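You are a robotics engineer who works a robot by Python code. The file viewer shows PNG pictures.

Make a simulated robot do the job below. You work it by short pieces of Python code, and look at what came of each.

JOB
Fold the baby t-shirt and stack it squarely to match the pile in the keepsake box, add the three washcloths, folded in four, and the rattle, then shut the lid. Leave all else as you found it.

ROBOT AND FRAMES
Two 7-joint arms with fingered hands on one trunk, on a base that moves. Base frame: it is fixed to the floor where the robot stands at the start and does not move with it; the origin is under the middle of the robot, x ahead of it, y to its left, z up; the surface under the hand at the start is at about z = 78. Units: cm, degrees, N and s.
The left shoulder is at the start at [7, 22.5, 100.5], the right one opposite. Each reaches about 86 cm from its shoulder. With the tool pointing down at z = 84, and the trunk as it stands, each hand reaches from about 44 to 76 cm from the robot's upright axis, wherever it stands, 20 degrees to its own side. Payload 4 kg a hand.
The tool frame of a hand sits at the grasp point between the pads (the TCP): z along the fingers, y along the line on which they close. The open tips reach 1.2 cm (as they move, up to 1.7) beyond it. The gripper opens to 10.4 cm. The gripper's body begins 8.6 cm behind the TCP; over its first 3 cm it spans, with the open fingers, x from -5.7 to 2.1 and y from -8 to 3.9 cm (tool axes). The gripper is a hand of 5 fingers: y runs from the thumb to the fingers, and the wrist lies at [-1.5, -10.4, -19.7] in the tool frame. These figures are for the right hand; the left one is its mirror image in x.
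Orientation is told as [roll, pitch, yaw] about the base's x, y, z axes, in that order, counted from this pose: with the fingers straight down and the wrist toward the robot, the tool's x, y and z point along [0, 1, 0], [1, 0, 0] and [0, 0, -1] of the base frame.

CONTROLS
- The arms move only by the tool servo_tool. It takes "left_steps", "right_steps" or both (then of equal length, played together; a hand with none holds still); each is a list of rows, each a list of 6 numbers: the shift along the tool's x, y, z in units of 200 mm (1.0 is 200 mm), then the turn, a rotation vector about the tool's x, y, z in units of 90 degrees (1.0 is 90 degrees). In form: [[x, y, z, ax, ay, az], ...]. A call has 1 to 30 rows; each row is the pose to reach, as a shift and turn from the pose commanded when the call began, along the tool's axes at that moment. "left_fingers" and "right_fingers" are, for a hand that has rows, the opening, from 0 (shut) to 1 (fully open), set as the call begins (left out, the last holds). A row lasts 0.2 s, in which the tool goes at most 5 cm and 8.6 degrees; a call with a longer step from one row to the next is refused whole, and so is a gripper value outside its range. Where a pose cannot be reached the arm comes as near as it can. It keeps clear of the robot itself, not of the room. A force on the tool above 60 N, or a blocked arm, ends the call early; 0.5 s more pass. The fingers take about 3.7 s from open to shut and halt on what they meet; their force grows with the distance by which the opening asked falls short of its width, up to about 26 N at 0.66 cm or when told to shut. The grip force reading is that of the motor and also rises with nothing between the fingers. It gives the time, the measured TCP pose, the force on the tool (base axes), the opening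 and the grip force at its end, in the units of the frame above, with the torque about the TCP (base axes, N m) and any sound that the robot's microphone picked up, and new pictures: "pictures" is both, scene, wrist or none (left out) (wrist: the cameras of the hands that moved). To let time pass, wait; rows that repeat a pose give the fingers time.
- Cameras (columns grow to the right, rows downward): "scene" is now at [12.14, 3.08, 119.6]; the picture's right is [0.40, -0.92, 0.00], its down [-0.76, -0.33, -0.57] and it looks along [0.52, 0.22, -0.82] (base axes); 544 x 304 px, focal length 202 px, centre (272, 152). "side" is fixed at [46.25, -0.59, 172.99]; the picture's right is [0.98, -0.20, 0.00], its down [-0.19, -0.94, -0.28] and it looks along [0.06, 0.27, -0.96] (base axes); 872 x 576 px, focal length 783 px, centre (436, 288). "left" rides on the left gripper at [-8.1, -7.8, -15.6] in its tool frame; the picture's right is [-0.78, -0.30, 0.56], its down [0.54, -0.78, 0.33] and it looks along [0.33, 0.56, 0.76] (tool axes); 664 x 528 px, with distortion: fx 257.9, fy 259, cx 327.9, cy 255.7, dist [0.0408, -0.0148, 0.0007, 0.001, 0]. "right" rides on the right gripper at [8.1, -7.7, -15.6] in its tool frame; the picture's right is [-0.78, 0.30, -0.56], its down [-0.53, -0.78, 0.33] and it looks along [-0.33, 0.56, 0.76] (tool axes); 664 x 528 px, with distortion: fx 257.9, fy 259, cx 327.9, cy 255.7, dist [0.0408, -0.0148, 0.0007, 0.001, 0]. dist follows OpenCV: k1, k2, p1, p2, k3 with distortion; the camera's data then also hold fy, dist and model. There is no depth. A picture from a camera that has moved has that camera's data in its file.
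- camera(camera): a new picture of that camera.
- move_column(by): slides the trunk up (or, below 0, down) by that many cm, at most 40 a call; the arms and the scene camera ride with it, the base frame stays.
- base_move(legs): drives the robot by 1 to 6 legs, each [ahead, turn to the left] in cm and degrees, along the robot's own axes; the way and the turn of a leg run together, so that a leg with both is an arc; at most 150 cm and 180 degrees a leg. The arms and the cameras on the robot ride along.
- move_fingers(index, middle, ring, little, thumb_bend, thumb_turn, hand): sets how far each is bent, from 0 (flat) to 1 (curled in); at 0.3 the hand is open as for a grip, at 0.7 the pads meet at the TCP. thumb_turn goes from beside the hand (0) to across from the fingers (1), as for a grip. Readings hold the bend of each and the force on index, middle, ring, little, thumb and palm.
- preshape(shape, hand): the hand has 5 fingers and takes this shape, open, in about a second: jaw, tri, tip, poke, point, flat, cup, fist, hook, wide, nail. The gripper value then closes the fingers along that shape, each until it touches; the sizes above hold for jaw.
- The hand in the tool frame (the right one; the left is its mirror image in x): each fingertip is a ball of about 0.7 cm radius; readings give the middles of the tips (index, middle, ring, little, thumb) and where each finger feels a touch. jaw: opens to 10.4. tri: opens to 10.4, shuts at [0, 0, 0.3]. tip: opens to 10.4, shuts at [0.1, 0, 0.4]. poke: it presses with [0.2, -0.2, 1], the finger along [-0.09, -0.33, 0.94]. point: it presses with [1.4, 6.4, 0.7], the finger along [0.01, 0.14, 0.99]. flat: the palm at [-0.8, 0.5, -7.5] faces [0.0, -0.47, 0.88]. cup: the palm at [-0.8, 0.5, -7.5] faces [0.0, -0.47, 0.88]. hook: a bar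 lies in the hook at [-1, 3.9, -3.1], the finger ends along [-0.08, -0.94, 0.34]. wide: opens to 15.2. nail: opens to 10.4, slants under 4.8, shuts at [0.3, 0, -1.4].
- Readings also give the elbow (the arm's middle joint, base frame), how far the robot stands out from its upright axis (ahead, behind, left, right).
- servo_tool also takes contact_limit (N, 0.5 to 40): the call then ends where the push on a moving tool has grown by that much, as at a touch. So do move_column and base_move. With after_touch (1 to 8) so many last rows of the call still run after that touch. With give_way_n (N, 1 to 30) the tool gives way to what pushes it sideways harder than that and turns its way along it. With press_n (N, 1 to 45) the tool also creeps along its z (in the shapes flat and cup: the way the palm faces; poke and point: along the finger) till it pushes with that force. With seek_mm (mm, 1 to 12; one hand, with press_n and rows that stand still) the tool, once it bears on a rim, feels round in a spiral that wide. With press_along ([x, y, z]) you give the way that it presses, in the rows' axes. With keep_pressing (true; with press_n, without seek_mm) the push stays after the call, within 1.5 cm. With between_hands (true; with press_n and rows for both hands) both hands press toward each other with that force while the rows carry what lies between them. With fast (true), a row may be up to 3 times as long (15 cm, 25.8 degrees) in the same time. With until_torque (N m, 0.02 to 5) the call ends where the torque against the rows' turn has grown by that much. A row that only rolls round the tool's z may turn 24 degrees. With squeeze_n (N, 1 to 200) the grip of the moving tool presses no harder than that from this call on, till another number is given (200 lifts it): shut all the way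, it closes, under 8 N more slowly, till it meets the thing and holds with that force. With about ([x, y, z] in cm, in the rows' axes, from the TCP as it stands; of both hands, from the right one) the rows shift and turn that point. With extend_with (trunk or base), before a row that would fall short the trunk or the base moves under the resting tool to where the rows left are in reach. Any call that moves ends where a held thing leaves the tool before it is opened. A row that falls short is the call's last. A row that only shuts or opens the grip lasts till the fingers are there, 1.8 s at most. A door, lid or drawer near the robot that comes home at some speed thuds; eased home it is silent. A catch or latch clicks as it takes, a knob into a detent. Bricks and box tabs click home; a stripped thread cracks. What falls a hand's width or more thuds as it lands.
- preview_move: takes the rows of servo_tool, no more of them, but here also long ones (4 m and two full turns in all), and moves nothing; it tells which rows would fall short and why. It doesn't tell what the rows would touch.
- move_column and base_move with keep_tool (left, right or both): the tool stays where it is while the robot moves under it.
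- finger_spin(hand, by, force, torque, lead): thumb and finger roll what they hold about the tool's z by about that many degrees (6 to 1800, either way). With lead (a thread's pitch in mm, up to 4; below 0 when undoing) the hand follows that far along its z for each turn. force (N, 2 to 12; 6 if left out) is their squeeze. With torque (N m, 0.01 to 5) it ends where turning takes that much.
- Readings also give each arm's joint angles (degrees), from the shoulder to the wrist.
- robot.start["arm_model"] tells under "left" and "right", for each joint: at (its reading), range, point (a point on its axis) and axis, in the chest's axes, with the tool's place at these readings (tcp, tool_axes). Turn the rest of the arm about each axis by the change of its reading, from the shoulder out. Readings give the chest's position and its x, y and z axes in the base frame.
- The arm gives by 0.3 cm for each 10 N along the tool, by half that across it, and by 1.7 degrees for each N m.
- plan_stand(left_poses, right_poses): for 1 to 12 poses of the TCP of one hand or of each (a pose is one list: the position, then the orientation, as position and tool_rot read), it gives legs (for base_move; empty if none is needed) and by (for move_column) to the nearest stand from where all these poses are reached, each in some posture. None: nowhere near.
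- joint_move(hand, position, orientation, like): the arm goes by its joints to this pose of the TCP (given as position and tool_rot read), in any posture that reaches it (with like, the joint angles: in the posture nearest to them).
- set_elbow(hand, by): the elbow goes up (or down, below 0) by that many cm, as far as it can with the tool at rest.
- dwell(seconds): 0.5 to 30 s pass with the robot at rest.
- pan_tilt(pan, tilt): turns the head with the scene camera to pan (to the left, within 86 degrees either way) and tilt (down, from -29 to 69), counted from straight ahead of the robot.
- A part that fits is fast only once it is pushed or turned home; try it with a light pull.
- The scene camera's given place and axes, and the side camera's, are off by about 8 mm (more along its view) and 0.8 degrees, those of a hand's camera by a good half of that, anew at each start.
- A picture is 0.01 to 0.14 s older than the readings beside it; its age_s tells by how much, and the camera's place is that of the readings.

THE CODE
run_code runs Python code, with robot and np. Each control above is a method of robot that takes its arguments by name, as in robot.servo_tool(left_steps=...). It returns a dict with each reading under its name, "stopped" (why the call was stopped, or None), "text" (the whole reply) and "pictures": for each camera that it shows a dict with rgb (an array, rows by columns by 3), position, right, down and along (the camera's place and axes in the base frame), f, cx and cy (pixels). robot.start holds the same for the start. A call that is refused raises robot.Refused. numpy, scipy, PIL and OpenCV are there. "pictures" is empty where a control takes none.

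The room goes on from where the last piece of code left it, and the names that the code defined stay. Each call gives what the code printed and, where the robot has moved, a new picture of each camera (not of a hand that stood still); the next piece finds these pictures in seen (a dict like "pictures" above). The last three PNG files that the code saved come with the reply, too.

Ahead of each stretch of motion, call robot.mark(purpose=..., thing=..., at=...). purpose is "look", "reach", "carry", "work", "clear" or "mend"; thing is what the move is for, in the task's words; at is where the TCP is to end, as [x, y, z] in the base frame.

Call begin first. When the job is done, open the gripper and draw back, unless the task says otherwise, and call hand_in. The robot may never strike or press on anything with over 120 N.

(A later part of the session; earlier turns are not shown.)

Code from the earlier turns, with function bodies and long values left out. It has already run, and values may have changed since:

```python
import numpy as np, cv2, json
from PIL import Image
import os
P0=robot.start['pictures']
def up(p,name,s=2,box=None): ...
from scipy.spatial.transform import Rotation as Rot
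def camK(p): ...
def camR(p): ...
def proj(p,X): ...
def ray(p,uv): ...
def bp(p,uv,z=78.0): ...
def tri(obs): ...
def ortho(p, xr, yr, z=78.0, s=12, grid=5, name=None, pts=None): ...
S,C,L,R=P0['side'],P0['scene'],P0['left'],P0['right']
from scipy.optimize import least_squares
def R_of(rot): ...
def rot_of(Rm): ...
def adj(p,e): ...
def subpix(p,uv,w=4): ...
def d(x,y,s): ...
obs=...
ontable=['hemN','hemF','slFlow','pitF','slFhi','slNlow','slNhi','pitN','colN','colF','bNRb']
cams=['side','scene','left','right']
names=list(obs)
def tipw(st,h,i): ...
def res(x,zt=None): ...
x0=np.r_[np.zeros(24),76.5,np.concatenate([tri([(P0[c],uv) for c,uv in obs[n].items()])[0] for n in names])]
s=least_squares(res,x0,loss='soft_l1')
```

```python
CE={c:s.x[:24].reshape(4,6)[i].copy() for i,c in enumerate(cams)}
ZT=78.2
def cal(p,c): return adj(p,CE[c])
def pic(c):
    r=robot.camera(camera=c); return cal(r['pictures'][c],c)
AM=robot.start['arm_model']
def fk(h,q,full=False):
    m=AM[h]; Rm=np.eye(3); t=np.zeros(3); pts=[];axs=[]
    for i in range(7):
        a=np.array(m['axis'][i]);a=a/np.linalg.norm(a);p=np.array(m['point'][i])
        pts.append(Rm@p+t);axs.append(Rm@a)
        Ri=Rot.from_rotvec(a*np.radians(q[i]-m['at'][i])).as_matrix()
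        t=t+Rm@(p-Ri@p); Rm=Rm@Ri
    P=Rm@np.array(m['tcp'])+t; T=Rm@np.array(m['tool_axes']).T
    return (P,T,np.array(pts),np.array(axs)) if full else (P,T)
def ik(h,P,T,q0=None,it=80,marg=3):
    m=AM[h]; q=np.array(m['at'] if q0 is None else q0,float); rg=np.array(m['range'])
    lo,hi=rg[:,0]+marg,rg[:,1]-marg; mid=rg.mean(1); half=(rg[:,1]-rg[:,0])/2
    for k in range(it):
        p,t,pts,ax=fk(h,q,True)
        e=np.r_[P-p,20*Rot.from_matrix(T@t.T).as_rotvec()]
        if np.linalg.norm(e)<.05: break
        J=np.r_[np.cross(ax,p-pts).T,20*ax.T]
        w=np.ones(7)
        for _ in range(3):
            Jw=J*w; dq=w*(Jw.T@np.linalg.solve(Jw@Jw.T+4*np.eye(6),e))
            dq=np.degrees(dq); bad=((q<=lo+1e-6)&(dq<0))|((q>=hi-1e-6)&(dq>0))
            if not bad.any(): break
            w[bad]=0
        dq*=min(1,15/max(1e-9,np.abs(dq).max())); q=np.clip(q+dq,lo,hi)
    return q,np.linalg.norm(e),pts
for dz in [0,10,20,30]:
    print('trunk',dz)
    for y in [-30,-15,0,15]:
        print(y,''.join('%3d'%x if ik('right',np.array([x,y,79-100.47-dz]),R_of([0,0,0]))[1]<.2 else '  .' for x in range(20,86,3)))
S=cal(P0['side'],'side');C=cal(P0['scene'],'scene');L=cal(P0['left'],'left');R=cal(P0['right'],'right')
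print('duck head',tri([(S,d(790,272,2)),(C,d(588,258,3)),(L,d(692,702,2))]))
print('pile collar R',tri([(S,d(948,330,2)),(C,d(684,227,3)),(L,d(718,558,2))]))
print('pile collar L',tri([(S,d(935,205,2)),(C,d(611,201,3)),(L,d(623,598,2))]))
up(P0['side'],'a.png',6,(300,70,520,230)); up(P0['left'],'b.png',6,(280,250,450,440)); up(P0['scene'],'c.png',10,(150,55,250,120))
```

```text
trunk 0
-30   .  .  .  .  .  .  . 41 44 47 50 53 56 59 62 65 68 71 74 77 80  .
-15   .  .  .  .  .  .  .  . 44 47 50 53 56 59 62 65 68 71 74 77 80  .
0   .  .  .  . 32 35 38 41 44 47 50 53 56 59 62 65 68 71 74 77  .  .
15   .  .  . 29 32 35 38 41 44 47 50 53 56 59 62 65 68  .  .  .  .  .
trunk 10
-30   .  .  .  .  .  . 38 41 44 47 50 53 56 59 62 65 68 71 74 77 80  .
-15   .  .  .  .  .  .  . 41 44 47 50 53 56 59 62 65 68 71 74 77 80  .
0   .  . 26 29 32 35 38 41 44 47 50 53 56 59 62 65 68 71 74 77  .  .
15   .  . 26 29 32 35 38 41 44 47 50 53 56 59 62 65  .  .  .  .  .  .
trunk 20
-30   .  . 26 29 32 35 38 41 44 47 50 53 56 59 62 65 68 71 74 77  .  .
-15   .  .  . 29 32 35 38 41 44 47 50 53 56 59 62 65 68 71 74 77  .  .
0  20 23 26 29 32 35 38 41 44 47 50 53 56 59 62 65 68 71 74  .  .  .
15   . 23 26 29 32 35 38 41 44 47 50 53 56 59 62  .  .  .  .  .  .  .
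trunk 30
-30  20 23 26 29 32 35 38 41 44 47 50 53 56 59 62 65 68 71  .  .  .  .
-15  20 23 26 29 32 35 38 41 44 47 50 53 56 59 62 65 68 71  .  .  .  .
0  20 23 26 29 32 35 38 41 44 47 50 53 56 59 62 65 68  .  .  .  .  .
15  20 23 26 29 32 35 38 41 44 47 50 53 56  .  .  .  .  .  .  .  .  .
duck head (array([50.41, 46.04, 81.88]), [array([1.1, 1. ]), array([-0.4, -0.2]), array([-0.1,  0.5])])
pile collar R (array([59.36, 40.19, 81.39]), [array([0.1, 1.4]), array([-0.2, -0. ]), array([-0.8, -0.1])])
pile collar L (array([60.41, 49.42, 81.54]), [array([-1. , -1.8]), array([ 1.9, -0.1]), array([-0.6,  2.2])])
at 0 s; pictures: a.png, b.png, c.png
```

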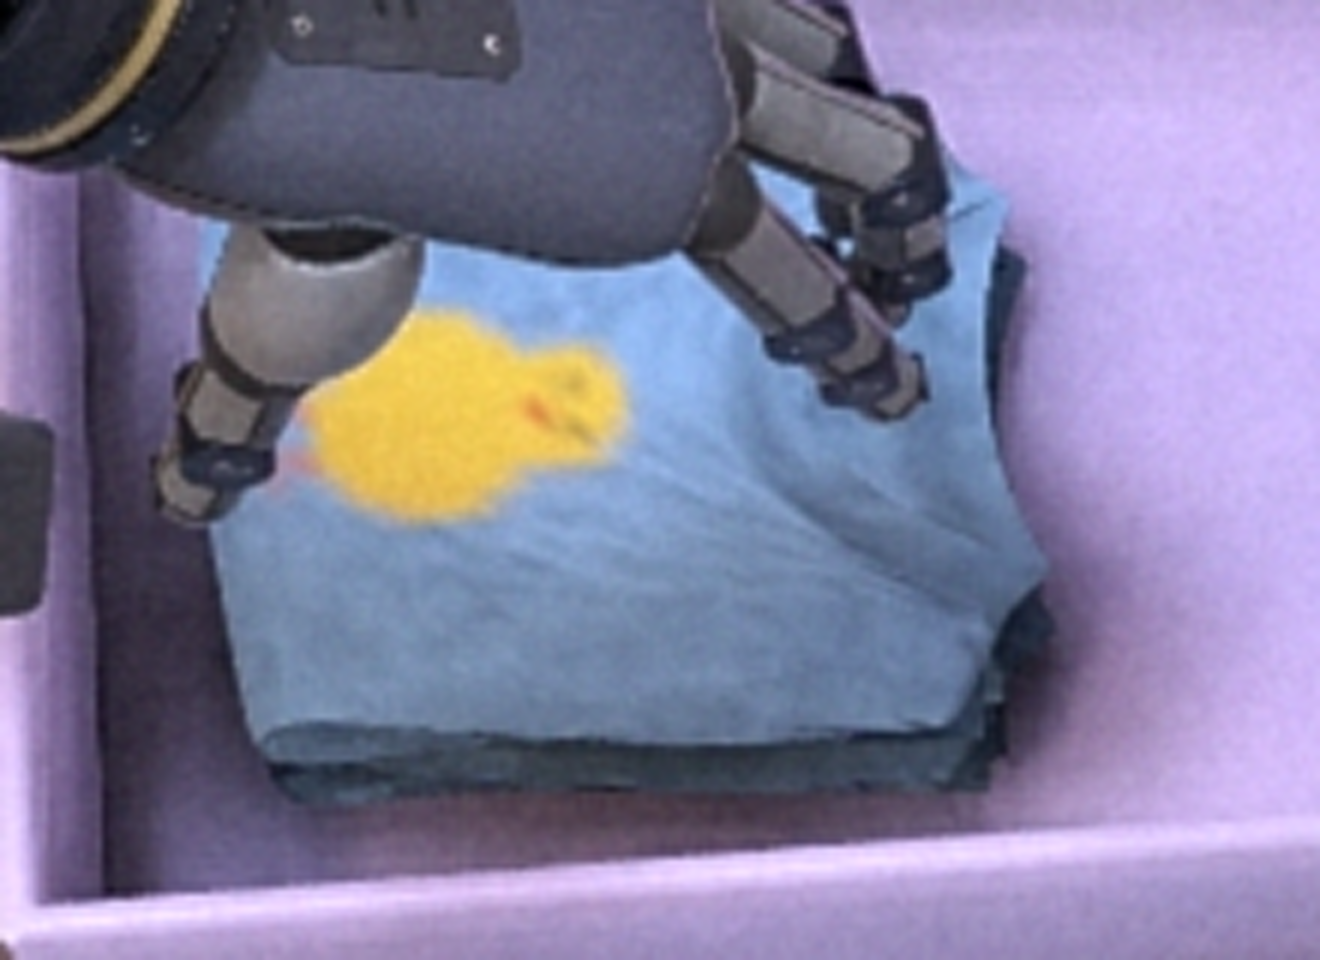

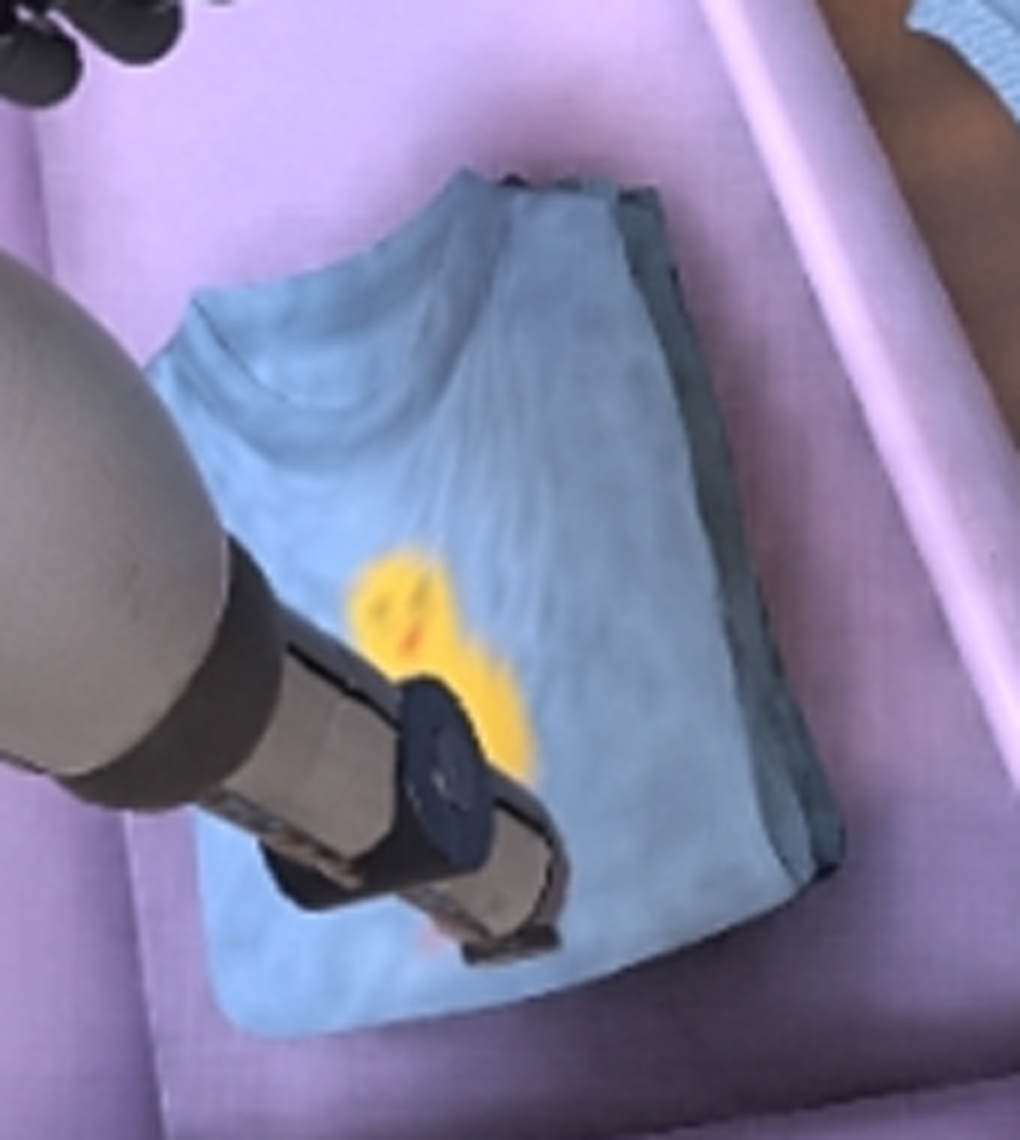

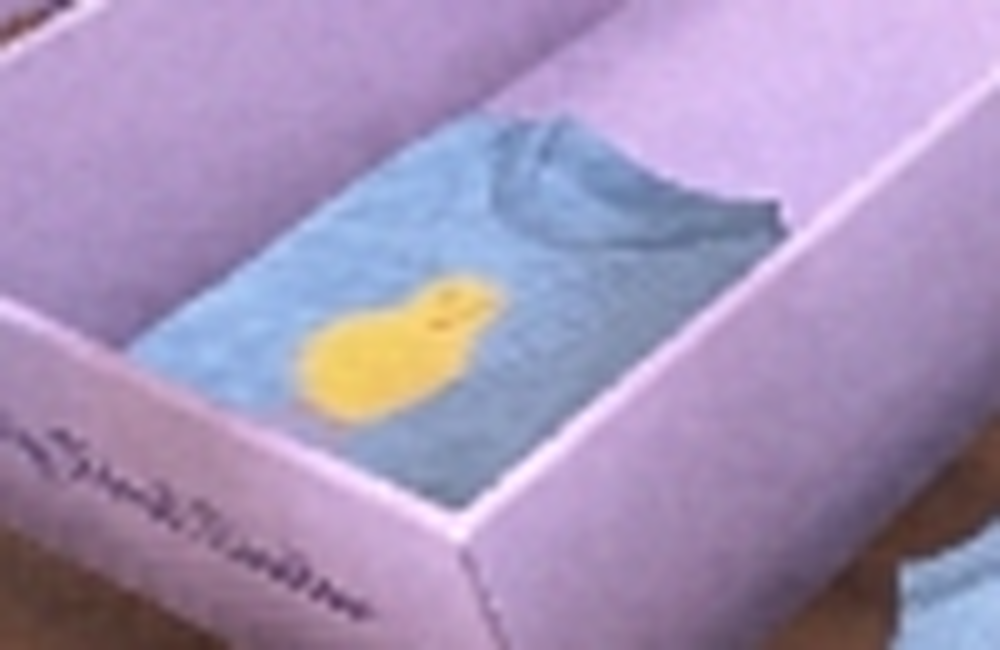

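```python
TH=-7.55
RT=Rot.from_euler('z',TH,degrees=True).as_matrix()
def W(u,v,z=0.): return RT@np.array([u,v,z],float)
def T_(P): return np.array(P,float)@RT
def tcam(p):
    q=dict(p)
    for k in ['position','right','down','along']: q[k]=T_(p[k])
    return q
def ort(p,ur,vr,z=None,s=20,grid=5,name=None,pts=None): return ortho(tcam(p),ur,vr,ZT if z is None else z,s,grid,name,pts)
def bpt(p,uv,z=None): return T_(bp(p,uv,ZT if z is None else z))
def save(name,*ims,ax=1):
    n=max(i.shape[1-ax] for i in ims)
    ims=[np.pad(i,((0,n-i.shape[0]),(0,0),(0,0)) if ax==1 else ((0,0),(0,n-i.shape[1]),(0,0))) for i in ims]
    Image.fromarray(np.concatenate(ims,ax)).save(name)
for n,X in zip(names,s.x[25:].reshape(-1,3)): print(n,T_(X))
save('a.png',*[ort(p,(30,60),(38,64),81.5,s=22,grid=2) for p in (S,L,C)])
ort(S,(20,85),(-5,45),s=18,name='b.png')
ort(C,(15,85),(-40,10),s=16,name='c.png')
print('lid far corner ray',ray(L,d(116,228,2)),L['position'])
```

```text
hemN [35.91  1.12 78.21]
hemF [62.69  1.06 78.19]
slFlow [66.44 19.89 78.24]
pitF [62.94 21.39 78.13]
slFhi [71.15 27.32 78.21]
slNlow [32.33 19.88 78.18]
slNhi [27.59 27.2  78.19]
pitN [35.76 21.41 78.16]
colN [44.69 36.71 78.23]
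colF [53.93 36.68 78.19]
bNRb [32.59 38.62 78.2 ]
bNR [32.45 38.49 88.34]
bFR [78.21 38.78 88.19]
bFL [78.49 64.97 87.78]
bNL [32.4  64.09 88.26]
lid far corner ray [[ 0.83  0.55 -0.01]] [ 41.27  28.64 115.81]
at 0 s; pictures: a.png, b.png, c.png
```

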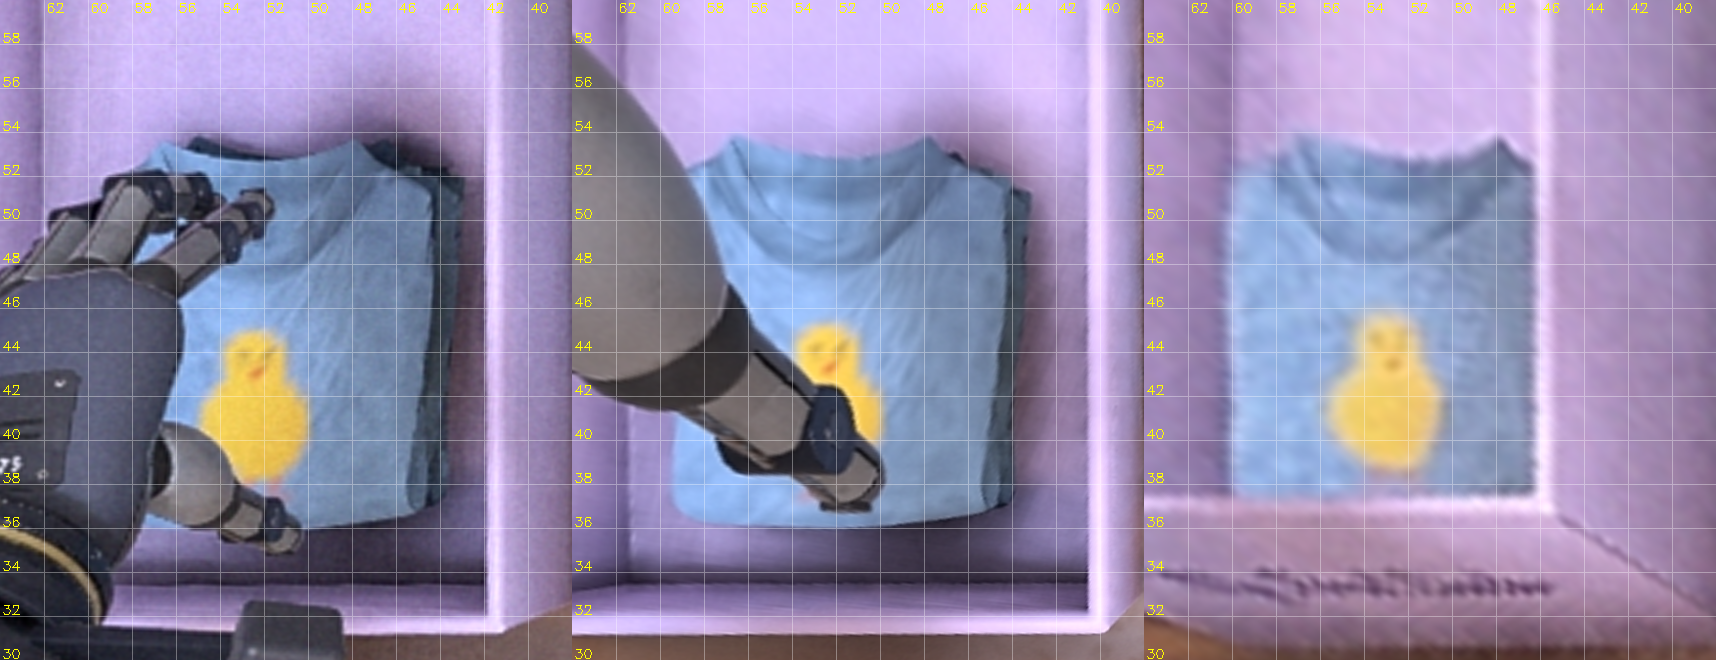

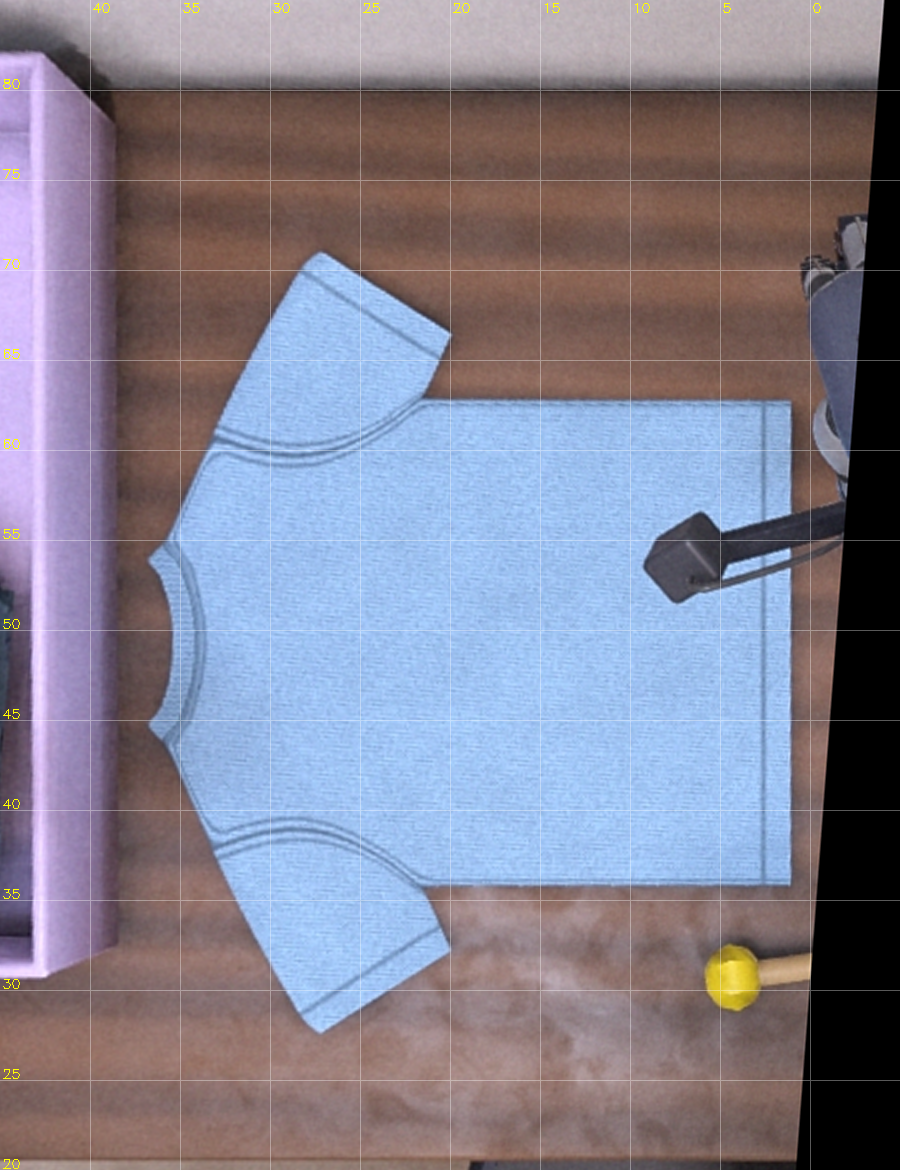

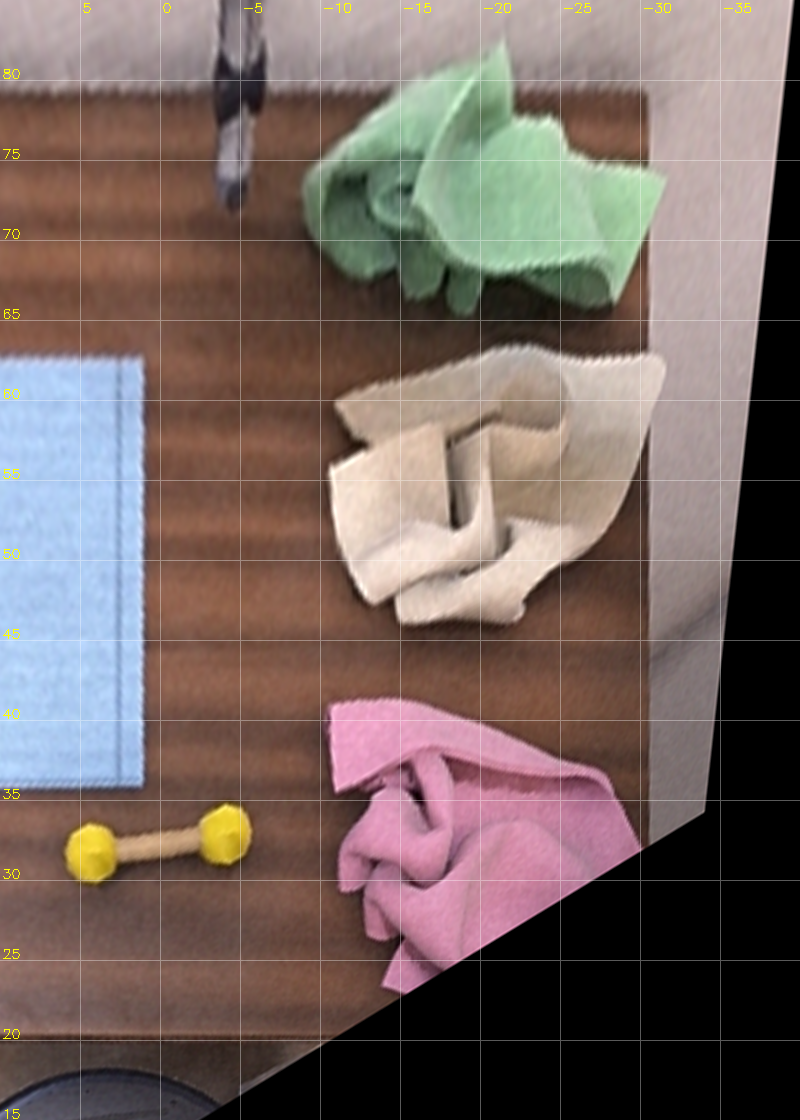

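```python
from scipy.interpolate import CubicSpline, PchipInterpolator
from scipy.spatial.transform import Slerp, RotationSpline
ST=dict(robot.start)
def upd(r):
    global ST
    ST={**ST,**{k:v for k,v in r.items() if k not in('pictures',)}}
    return r
def pose(h):  # table frame
    return T_(ST[h+'_position']), RT.T@R_of(ST[h+'_tool_rot'])
def tips(h):
    p,Rm=pose(h); return p+np.array(ST[h+'_fingertips'])@Rm.T
def show(r=None,hs=('left','right')):
    if r is not None: print('t',r.get('t'),'stopped:',r.get('stopped'), {k:v for k,v in r.items() if 'sound' in k or 'short' in k or 'note' in k})
    for h in hs:
        p,Rm=pose(h)
        print(' ',h,p,rot_of(Rm),'F',T_(ST[h+'_wrist_force']),'w',ST[h+'_grip_width'],'gf',ST[h+'_finger_force'],ST[h+'_finger forces'])
def asR(r):
    r=np.array(r,float); return r if r.shape==(3,3) else R_of(r)
def rows_of(h,poses):
    p0,R0=pose(h)
    return [list(np.r_[R0.T@(np.array(p)-p0)/20,Rot.from_matrix(R0.T@asR(Rm)).as_rotvec()/(np.pi/2)].astype(float)) for p,Rm in poses]
def curve(h,wps,start=None):
    p0,R0=pose(h) if start is None else (np.array(start[0],float),asR(start[1]))
    Ps=[p0];Rs=[R0]
    for p,r in wps:
        Ps.append(np.array(p,float)); Rs.append(Rs[-1] if r is None else asR(r))
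    Ps=np.array(Ps); RR=Rot.from_matrix(np.array(Rs))
    seg=np.array([max(np.linalg.norm(Ps[i+1]-Ps[i]),np.degrees((RR[i].inv()*RR[i+1]).magnitude())*.55,1e-3) for i in range(len(Ps)-1)])
    t=np.r_[0,np.cumsum(seg)]; Ltot=t[-1]; t/=Ltot
    f=PchipInterpolator(t,Ps); g=Slerp(t,RR)
    return (lambda a:(f(a),g(min(1,max(0,a))).as_matrix())),Ltot
def ease(n,k=.6):
    a=np.arange(1,n+1)/n
    return (1-k)*a+k*(a*a*(3-2*a))
def plan(L=None,R=None,v=3.0,n=None,k=.6):
    cs={h:curve(h,w) for h,w in (('left',L),('right',R)) if w is not None}
    if n is None: n=int(max(2,np.ceil(max(c[1] for c in cs.values())/v)))
    while True:
        out={h:[c[0](a) for a in ease(n,k)] for h,c in cs.items()}
        ok=True
        for h,ps in out.items():
            q=[pose(h)]+ps
            for a,b in zip(q[:-1],q[1:]):
                if np.linalg.norm(a[0]-b[0])>4.85 or np.degrees(Rot.from_matrix(a[1].T@b[1]).magnitude())>8.3: ok=False
        if ok: return out
        n+=1
def play(out,lf=None,rf=None,quiet=False,**kw):
    n=len(next(iter(out.values())))
    for i in range(0,n,30):
        a={h+'_steps':rows_of(h,ps[i:i+30]) for h,ps in out.items()}
        if lf is not None: a['left_fingers']=lf
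        if rf is not None: a['right_fingers']=rf
        r=upd(robot.servo_tool(**a,**kw))
        if r['stopped']: break
    if not quiet: show(r,tuple(out))
    return r
def go(L=None,R=None,v=3.0,n=None,k=.6,**kw): return play(plan(L,R,v,n,k),**kw)
def prev(out):
    n=len(next(iter(out.values()))); idx=np.unique(np.linspace(0,n-1,min(n,30)).round().astype(int))
    r=robot.preview_move(**{h+'_steps':rows_of(h,[ps[i] for i in idx]) for h,ps in out.items()}); print(r['text']); return r
def mark(purpose,thing,at): robot.mark(purpose=purpose,thing=thing,at=[float(x) for x in np.round(W(*at),1)])
mark('reach','baby t-shirt',(31,26.2,83))
r=upd(robot.move_column(by=22,keep_tool='both')); show(r); print(r['text'])
o=plan(L=[((38,33,97),[0,0,3]),((31.0,26.3,83),[0,0,0])],R=[((38.1,3.8,83),[0,0,0])])
prev(o)
```

```text
t 3.8 stopped: None {}
  left [ 43.7   42.73 100.24] [-0.2   0.1   7.55] F [ 0.63  2.1  -1.3 ] w 10.37 gf 0.1 [0.0, 0.0, 0.1, 0.0, 0.0, 0.1]
  right [61.1  -0.97 91.3 ] [0.   0.1  7.45] F [ 0.32 -0.16 -2.1 ] w 10.37 gf 0.1 [0.0, 0.0, 0.0, 0.0, 0.1, 0.0]
t: 3.8
left_position: [48.94, 36.62, 100.24]
left_tool_rot: [-0.2, 0.1, 0.0]
left_wrist_force: [0.9, 2.0, -1.3]
left_wrist_torque: [-0.26, -0.07, -0.24]
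left_grip_width: 10.37
left_finger_force: 0.1
left_shape: jaw
left_bend: [0.3, 0.3, 0.3, 0.3, 0.3, 0.97]
left_finger forces: [0.0, 0.0, 0.1, 0.0, 0.0, 0.1]
left_fingertips: [[-0.65, 5.84, 0.26], [1.11, 5.91, 0.42], [2.82, 5.99, 0.02], [4.36, 5.7, -1.98], [0.07, -5.89, 0.17]]
left_joint angles: [58.3, 83.0, -60.4, 120.6, 61.9, -61.3, 42.8]
left_elbow: [12.4, 55.0, 120.0]
right_position: [60.44, -8.99, 91.3]
right_tool_rot: [0.0, 0.1, -0.1]
right_wrist_force: [0.3, -0.2, -2.1]
right_wrist_torque: [-0.04, -0.11, -0.09]
right_grip_width: 10.37
right_finger_force: 0.1
right_shape: jaw
right_bend: [0.3, 0.3, 0.3, 0.3, 0.3, 0.97]
right_finger forces: [0.0, 0.0, 0.0, 0.0, 0.1, 0.0]
right_fingertips: [[0.68, 5.82, 0.25], [-1.14, 5.82, 0.45], [-2.78, 5.87, 0.06], [-4.32, 5.74, -1.92], [-0.01, -5.94, 0.22]]
right_joint angles: [61.6, 28.8, -71.3, 95.6, 33.2, -78.3, 63.1]
right_elbow: [33.5, -36.7, 108.6]
trunk travel left (down, up): [-72.0, 22.0]
robot x, y, heading: [-0.17, -0.18, 0.1]
stands out: [68.0, 27.0, 62.0, 44.0]
chest position: [0.04, 0.02, 122.2]
chest axes: [[1.0, 0.0, -0.0003], [0.0, 1.0, -0.0001], [0.0003, 0.0001, 1.0]]
head pan, tilt: [23.3, 55.6]
every row is in reach
left fingertips at the last pose, as now bent (base frame): [[39.8, 20.6, 82.8], [40.1, 22.3, 82.7], [40.5, 24.0, 83.1], [40.4, 25.5, 85.0], [28.3, 22.8, 82.8]]
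right fingertips at the last pose, as now bent (base frame): [[44.1, -1.4, 82.8], [43.9, -3.1, 82.7], [43.7, -4.8, 83.1], [43.3, -6.3, 84.9], [32.4, -0.5, 82.8]]
at 4 s; pictures: scene, side
```

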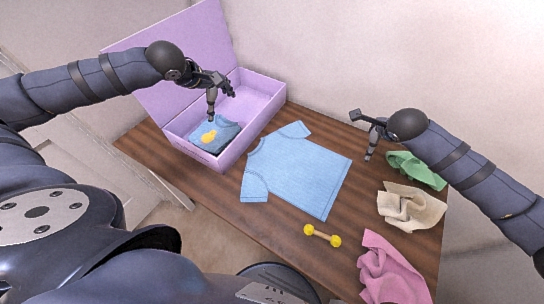

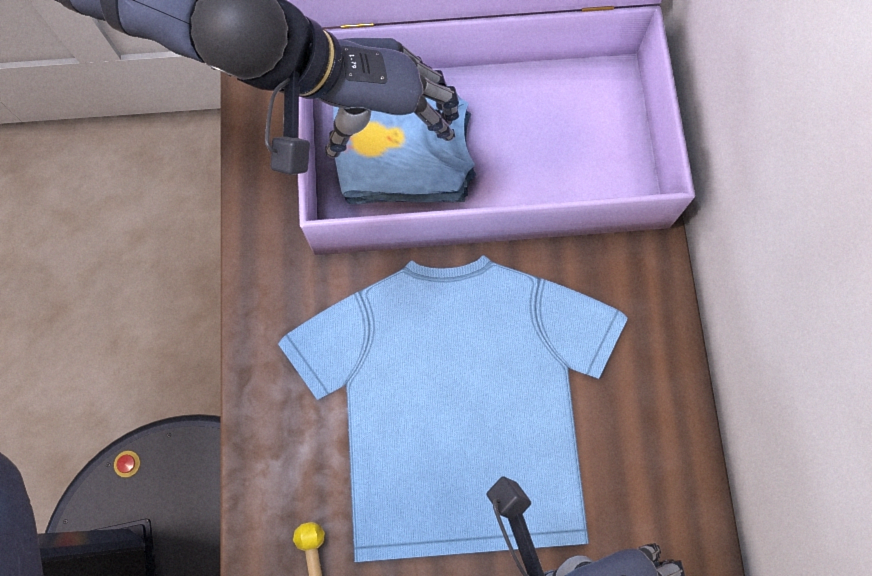

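```python
mark('reach','baby t-shirt',(30.8,26.5,81.3))
o=plan(L=[((36,32,96),[0,0,3]),((30.8,26.5,81.3),[0,0,0])],R=[((45,2.5,88),[0,0,2]),((38.2,3.8,81.3),[0,0,0])],n=13)
r=play(o,lf=.31,rf=.30)
print(ST['left_fingertips'],ST['right_fingertips'],ST['left_bend']); print(tips('left'),tips('right')); print(ST['left_joint angles'],ST['right_joint angles'])
```

```text
t 5.9 stopped: None {}
  left [34.96 30.79 94.43] [-0.2   0.2   2.55] F [ 1.14  2.07 -0.3 ] w 3.33 gf 0.0 [0.0, 0.0, 0.0, 0.1, 0.1, 0.0]
  right [44.68  2.6  87.92] [ 0.1  -0.3   2.25] F [ 1.02 -0.07 -0.7 ] w 3.06 gf 0.1 [0.0, 0.0, 0.1, 0.0, 0.1, 0.1]
[[-0.53, 2.26, 0.42], [1.02, 2.31, 0.47], [2.72, 2.37, 0.02], [4.24, 2.59, -1.17], [0.0, -2.44, 0.3]] [[0.64, 2.29, 0.43], [-1.02, 2.16, 0.43], [-2.73, 2.26, -0.02], [-4.31, 2.57, -1.26], [0.0, -2.38, 0.27]] [0.58, 0.58, 0.57, 0.58, 0.57, 1.0]
[[37.24 30.36 94.  ]
 [37.22 31.91 93.95]
 [37.2  33.61 94.39]
 [37.36 35.15 95.58]
 [32.52 30.68 94.14]] [[46.94  3.33 87.5 ]
 [46.88  1.67 87.5 ]
 [47.04 -0.04 87.95]
 [47.41 -1.61 89.19]
 [42.3   2.51 87.64]]
[47.3, 80.9, -67.2, 143.8, 36.9, -65.9, 66.9] [51.1, 24.7, -79.6, 118.9, 17.7, -99.7, 86.5]
at 6 s; pictures: scene, right, left, side
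```

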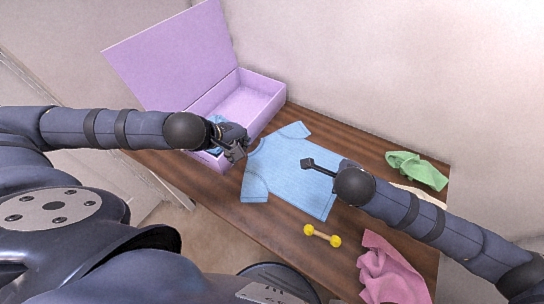

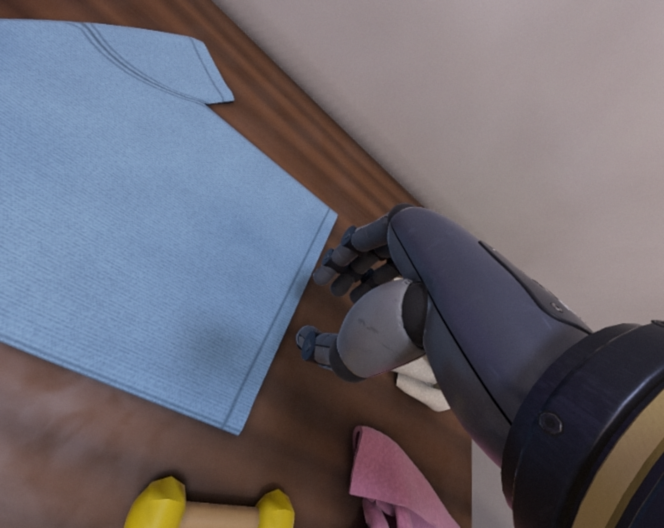

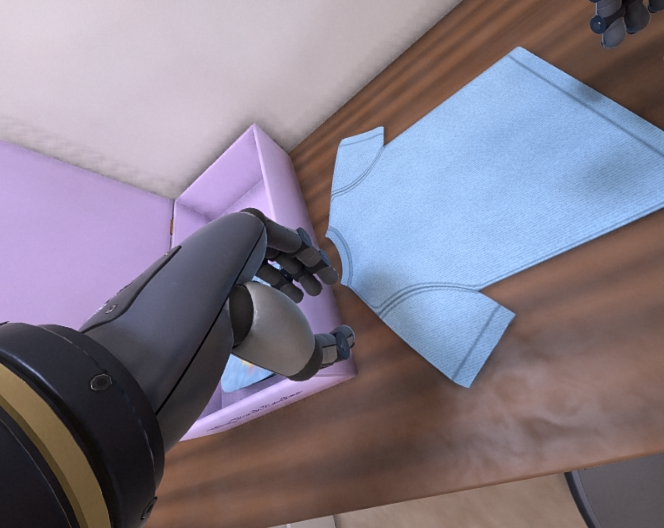

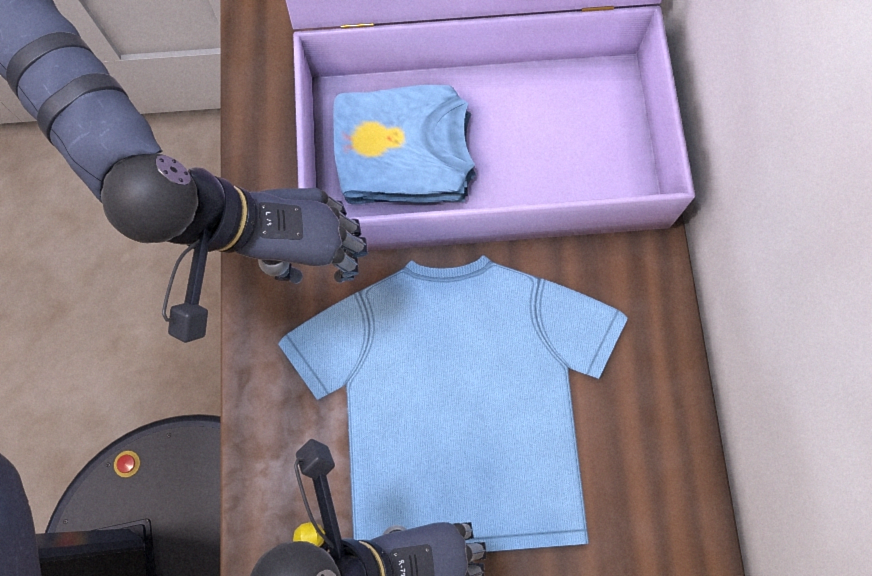

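```python
print({k:v for k,v in r.items() if not k.startswith('left_') and not k.startswith('right_') and k not in('text','pictures')})
print(r['text'][:600])
print(len(o['left']),[p[0] for p in o['left']])
SPILE=cal(seen['side'],'side'); CHI=cal(seen['scene'],'scene')
o=plan(L=[((30.8,26.5,81.3),[0,0,0])],R=[((38.2,3.8,81.3),[0,0,0])]);prev(o)
ort(SPILE,(30,60),(38,64),81.5,s=30,grid=2,name='a.png')
```

```text
{'stopped': None, 't': 5.9, 'left hand out of reach, approached as far as the arm can': 'row 8 (row 8: joint 4 at its end (1 is at the shoulder); short by 2.8 cm and 1.0 degrees)', "left joints allow a turn about the tool's z of": [240.0, 0.0], "right joints allow a turn about the tool's z of": [20.0, -250.0], 'trunk travel left (down, up)': [-72.0, 22.0], 'robot x, y, heading': [-0.17, -0.18, 0.1], 'stands out': [51.0, 27.0, 62.0, 41.0], 'chest position': [-0.0, 0.03, 122.44], 'chest axes': [[1.0, 0.0, 0.0001], [0.0, 1.0, -0.0002], [-0.0001, 0.0002, 1.0]], 'head pan, tilt': [23.3, 55.6]}
t: 5.9
left_position: [38.7, 25.93, 94.43]
left_tool_rot: [-0.2, 0.2, -5.0]
left_wrist_force: [1.4, 1.9, -0.3]
left_wrist_torque: [-0.3, 0.14, -0.05]
left_grip_width: 3.33
left_finger_force: 0.0
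left_shape: jaw
left_bend: [0.58, 0.58, 0.57, 0.58, 0.57, 1.0]
left_finger forces: [0.0, 0.0, 0.0, 0.1, 0.1, 0.0]
left_fingertips: [[-0.53, 2.26, 0.42], [1.02, 2.31, 0.47], [2.72, 2.37, 0.02], [4.24, 2.59, -1.17], [0.0, -2.44, 0.3]]
left_joint angles: [47.3, 80.9, -67.2, 143.8, 36.9, -65.9, 66.9]
left_elbow: [12.7, 54.8, 118.2]
left hand out of reach, approached as far as the arm can: row 8 (row 8: joi
13 [array([ 42.89,  41.53, 100.15]), array([41.74, 39.86, 99.88]), array([40.37, 37.87, 99.35]), array([38.89, 35.77, 98.51]), array([37.42, 33.77, 97.39]), array([36.08, 32.09, 96.08]), array([34.87, 30.69, 94.46]), array([33.77, 29.4 , 92.31]), array([32.81, 28.33, 89.84]), array([32.03, 27.51, 87.27]), array([31.45, 26.96, 84.84]), array([31.04, 26.65, 82.78]), array([30.8, 26.5, 81.3])]
every row is in reach
left fingertips at the last pose, as now bent (base frame): [[36.2, 21.3, 80.9], [36.5, 23.0, 80.9], [36.8, 24.6, 81.3], [37.2, 26.0, 82.5], [31.7, 22.5, 81.0]]
right fingertips at the last pose, as now bent (base frame): [[40.7, -1.0, 80.9], [40.4, -2.7, 80.9], [40.3, -4.3, 81.3], [40.3, -5.9, 82.5], [36.0, -1.0, 81.1]]
at 6 s; pictures: scene, side, a.png
```

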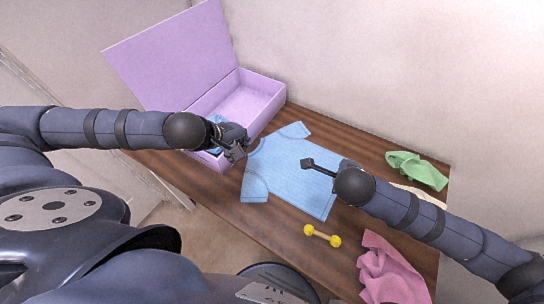

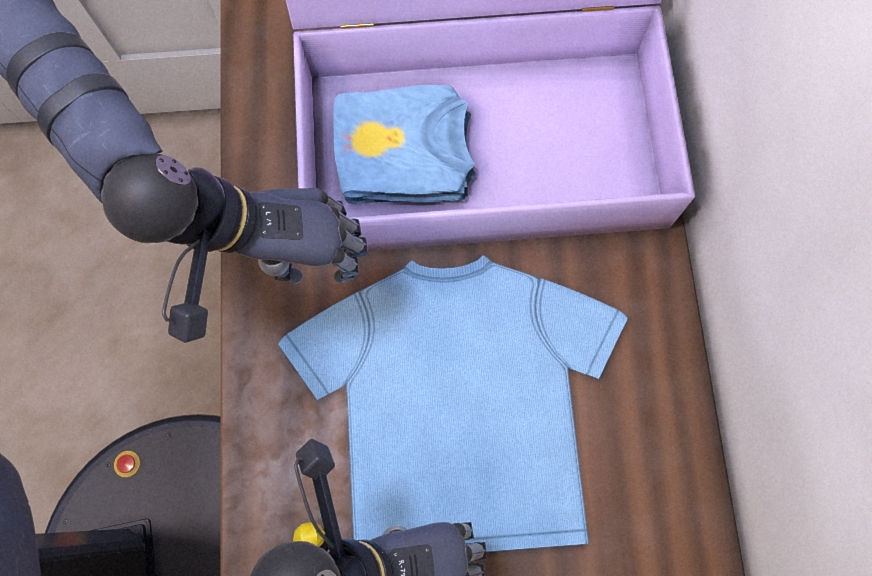

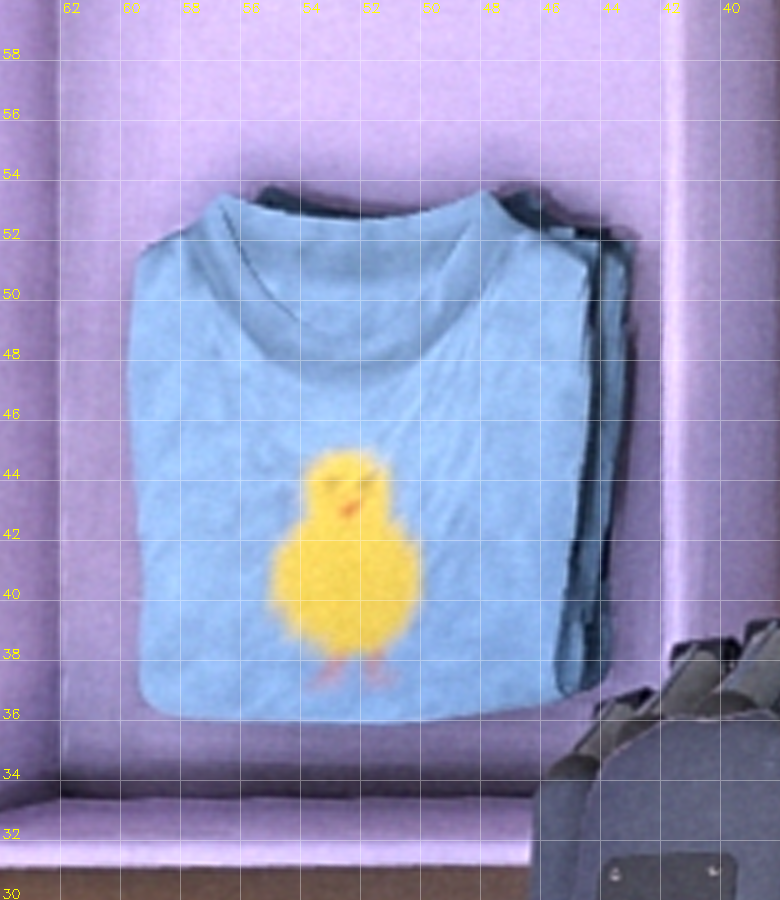

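```python
def odd(r): return {k:v for k,v in r.items() if not k.startswith(('left_','right_')) and 'joints allow' not in k and k not in('text','pictures','t','stopped','trunk travel left (down, up)','robot x, y, heading','stands out','chest position','chest axes','head pan, tilt')}
def show(r=None,hs=('left','right')):
    if r is not None: print('t',r.get('t'),'stopped:',r.get('stopped'),odd(r))
    for h in hs:
        p,Rm=pose(h)
        print(' ',h,p,rot_of(Rm),'F',T_(ST[h+'_wrist_force']),'w',ST[h+'_grip_width'],'gf',ST[h+'_finger_force'],ST[h+'_finger forces'])
def prev(out,quiet=False):
    n=len(next(iter(out.values()))); idx=np.unique(np.linspace(0,n-1,min(n,30)).round().astype(int))
    r=robot.preview_move(**{h+'_steps':rows_of(h,[ps[i] for i in idx]) for h,ps in out.items()})
    ok='every row is in reach' in r['text']
    if not ok or not quiet: print('\n'.join(l for l in r['text'].split('\n') if 'fingertips at' not in l))
    return ok
def play(out,lf=None,rf=None,quiet=False,check=True,**kw):
    n=len(next(iter(out.values())))
    if check and not prev(out,True): raise RuntimeError('not in reach; nothing moved')
    for i in range(0,n,30):
        a={h+'_steps':rows_of(h,ps[i:i+30]) for h,ps in out.items()}
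        if lf is not None: a['left_fingers']=lf
        if rf is not None: a['right_fingers']=rf
        r=upd(robot.servo_tool(**a,**kw))
        if r['stopped'] or any('reach' in k for k in r): break
    if not quiet: show(r,tuple(out))
    return r
r=go(L=[((30.9,26.5,80.3),[0,0,0])],R=[((38.2,3.8,80.3),[0,0,0])],v=2.5)
print(tips('left'),tips('right'))
pl=pic('left');pr=pic('right')
save('a.png',ort(pl,(22,42),(16,36),s=36,grid=2,pts=tips('left')[[0,1,4]]),ort(pr,(28,48),(-4,16),s=36,grid=2,pts=tips('right')[[0,1,4]]))
```

```text
t 7.7 stopped: None {}
  left [30.87 26.51 80.28] [ 0.1   0.   -0.15] F [1.38 1.8  0.2 ] w 3.33 gf 0.0 [0.1, 0.0, 0.0, 0.0, 0.0, 0.0]
  right [38.2   3.78 80.29] [-0.1   0.   -0.45] F [ 1.09  0.14 -1.5 ] w 3.04 gf 0.0 [0.1, 0.0, 0.1, 0.1, 0.0, 0.0]
[[33.13 25.97 79.86]
 [33.19 27.52 79.81]
 [33.25 29.22 80.26]
 [33.48 30.74 81.46]
 [28.43 26.51 79.98]] [[40.5   4.4  79.86]
 [40.36  2.74 79.86]
 [40.44  1.03 80.31]
 [40.74 -0.55 81.56]
 [35.82  3.8  80.02]]
at 8 s; pictures: scene, right, left, side, a.png
```

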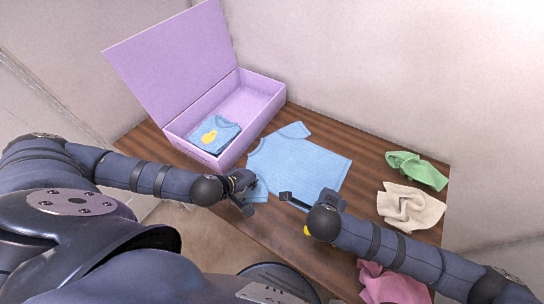

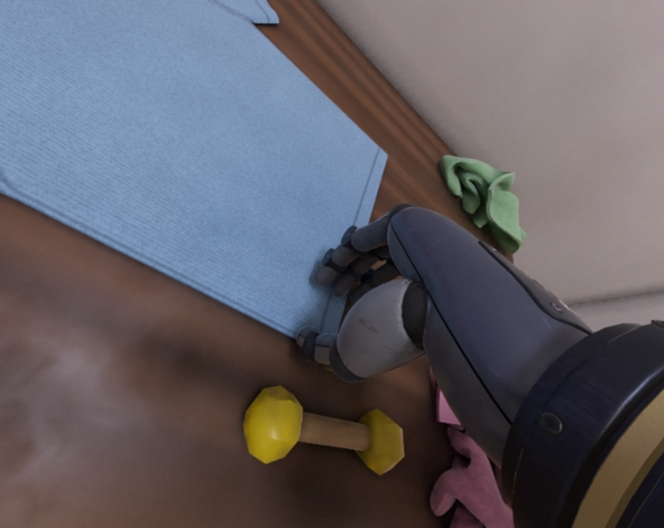

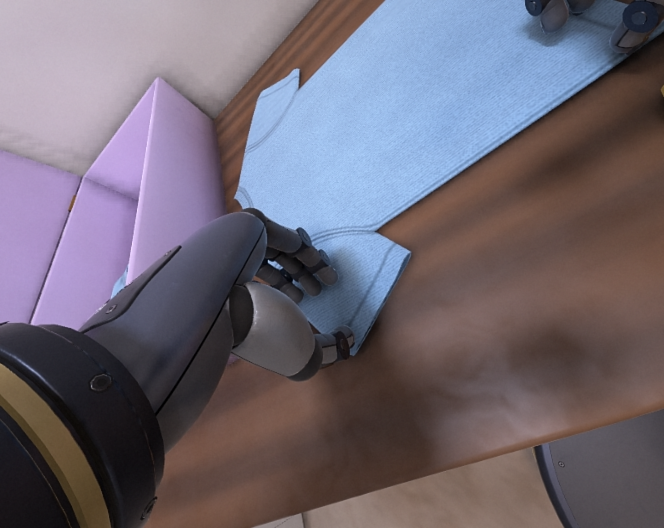

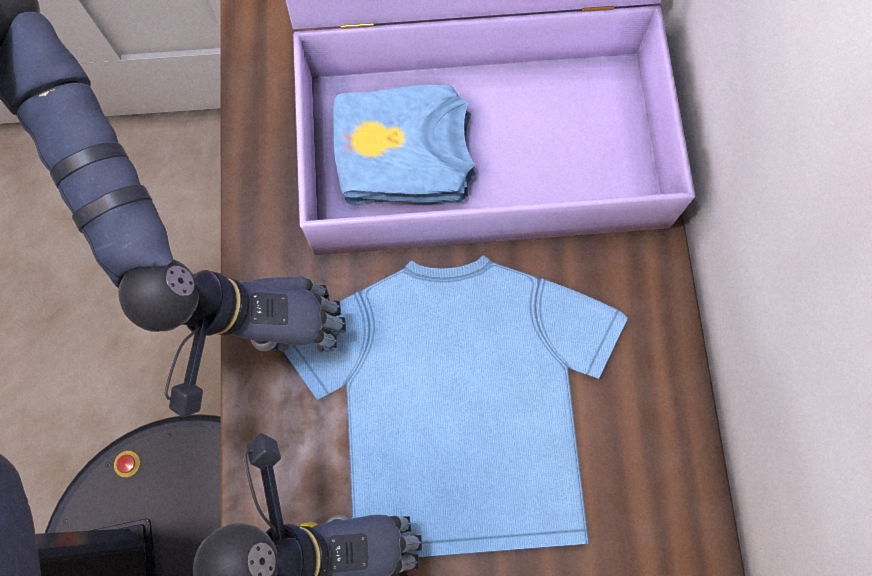

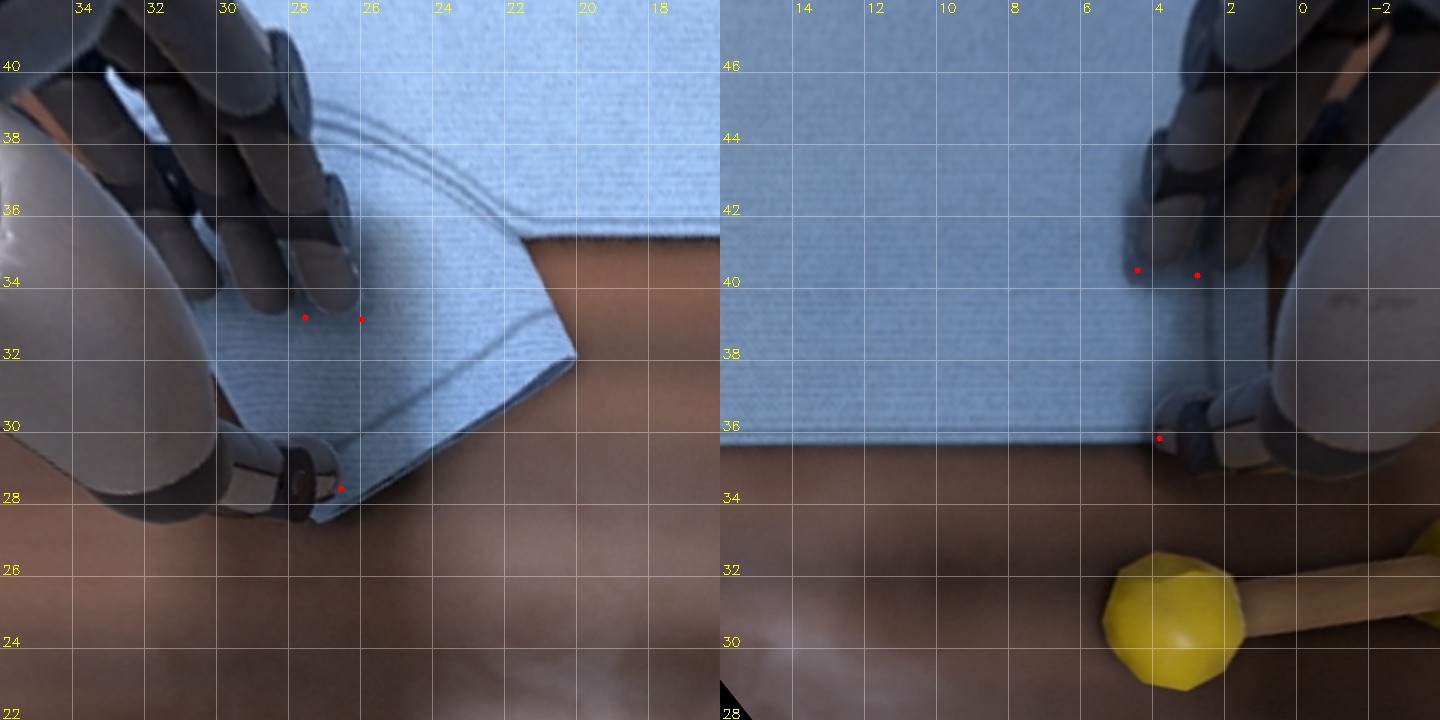

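```python
def hold(h,n,dp=(0,0,0),rot=None,m=None):
    p,Rm=pose(h); R2=Rm if rot is None else asR(rot); g=Slerp([0,1],Rot.from_matrix([Rm,R2])); m=m or n
    return [(p+np.array(dp)*min(1,(i+1)/m),g(min(1,(i+1)/m)).as_matrix()) for i in range(n)]
r=play({'left':hold('left',7,rot=[0,-2,0],m=2),'right':hold('right',7,rot=[0,-2,0],m=2)},press_n=7,check=False)
print(tips('left'),tips('right')); print(r['text'][-900:])
```

```text
t 9.3 stopped: None {}
  left [30.9  26.38 79.27] [ 0.1  -2.   -0.25] F [1.45 2.01 8.4 ] w 3.2 gf 0.0 [0.0, 0.1, 0.0, 0.0, 0.0, 0.1]
  right [38.2   3.85 79.25] [ 0.4  -1.8  -0.05] F [ 1.1  -1.47  6.7 ] w 3.13 gf 0.0 [0.0, 0.0, 0.0, 0.0, 5.8, 0.1]
[[33.17 25.84 78.93]
 [33.23 27.39 78.88]
 [33.28 29.09 79.34]
 [33.47 30.61 80.54]
 [28.54 26.47 78.79]] [[40.5   4.49 78.9 ]
 [40.5   2.76 78.99]
 [40.45  1.12 79.32]
 [40.72 -0.47 80.56]
 [35.92  3.67 78.9 ]]
ght_mean force: [1.12, -0.98, 4.52]
right_wrist_torque: [0.12, 0.21, 0.08]
right_grip_width: 3.13
right_finger_force: 0.0
right_shape: jaw
right_bend: [0.58, 0.58, 0.58, 0.58, 0.58, 1.0]
right_finger forces: [0.0, 0.0, 0.0, 0.0, 5.8, 0.1]
right_fingertips: [[0.64, 2.29, 0.43], [-1.09, 2.3, 0.32], [-2.73, 2.26, -0.02], [-4.31, 2.57, -1.26], [-0.19, -2.28, 0.28]]
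right_touch: [-, -, -, -, [0.31, -2.6, 1.14]]
right_joint angles: [40.9, 20.9, -90.6, 114.9, 2.2, -98.5, 96.9]
right_elbow: [27.6, -32.4, 98.7]
left joints allow a turn about the tool's z of: [50.0, -60.0]
right joints allow a turn about the tool's z of: [20.0, -100.0]
trunk travel left (down, up): [-72.0, 22.0]
robot x, y, heading: [-0.17, -0.18, 0.1]
stands out: [44.0, 27.0, 59.0, 38.0]
chest position: [-0.15, -0.04, 122.5]
chest axes: [[1.0, 0.0, 0.0012], [0.0, 1.0, 0.0004], [-0.0012, -0.0004, 1.0]]
head pan, tilt: [23.3, 55.6]
at 9 s; pictures: scene, right, left, side
```

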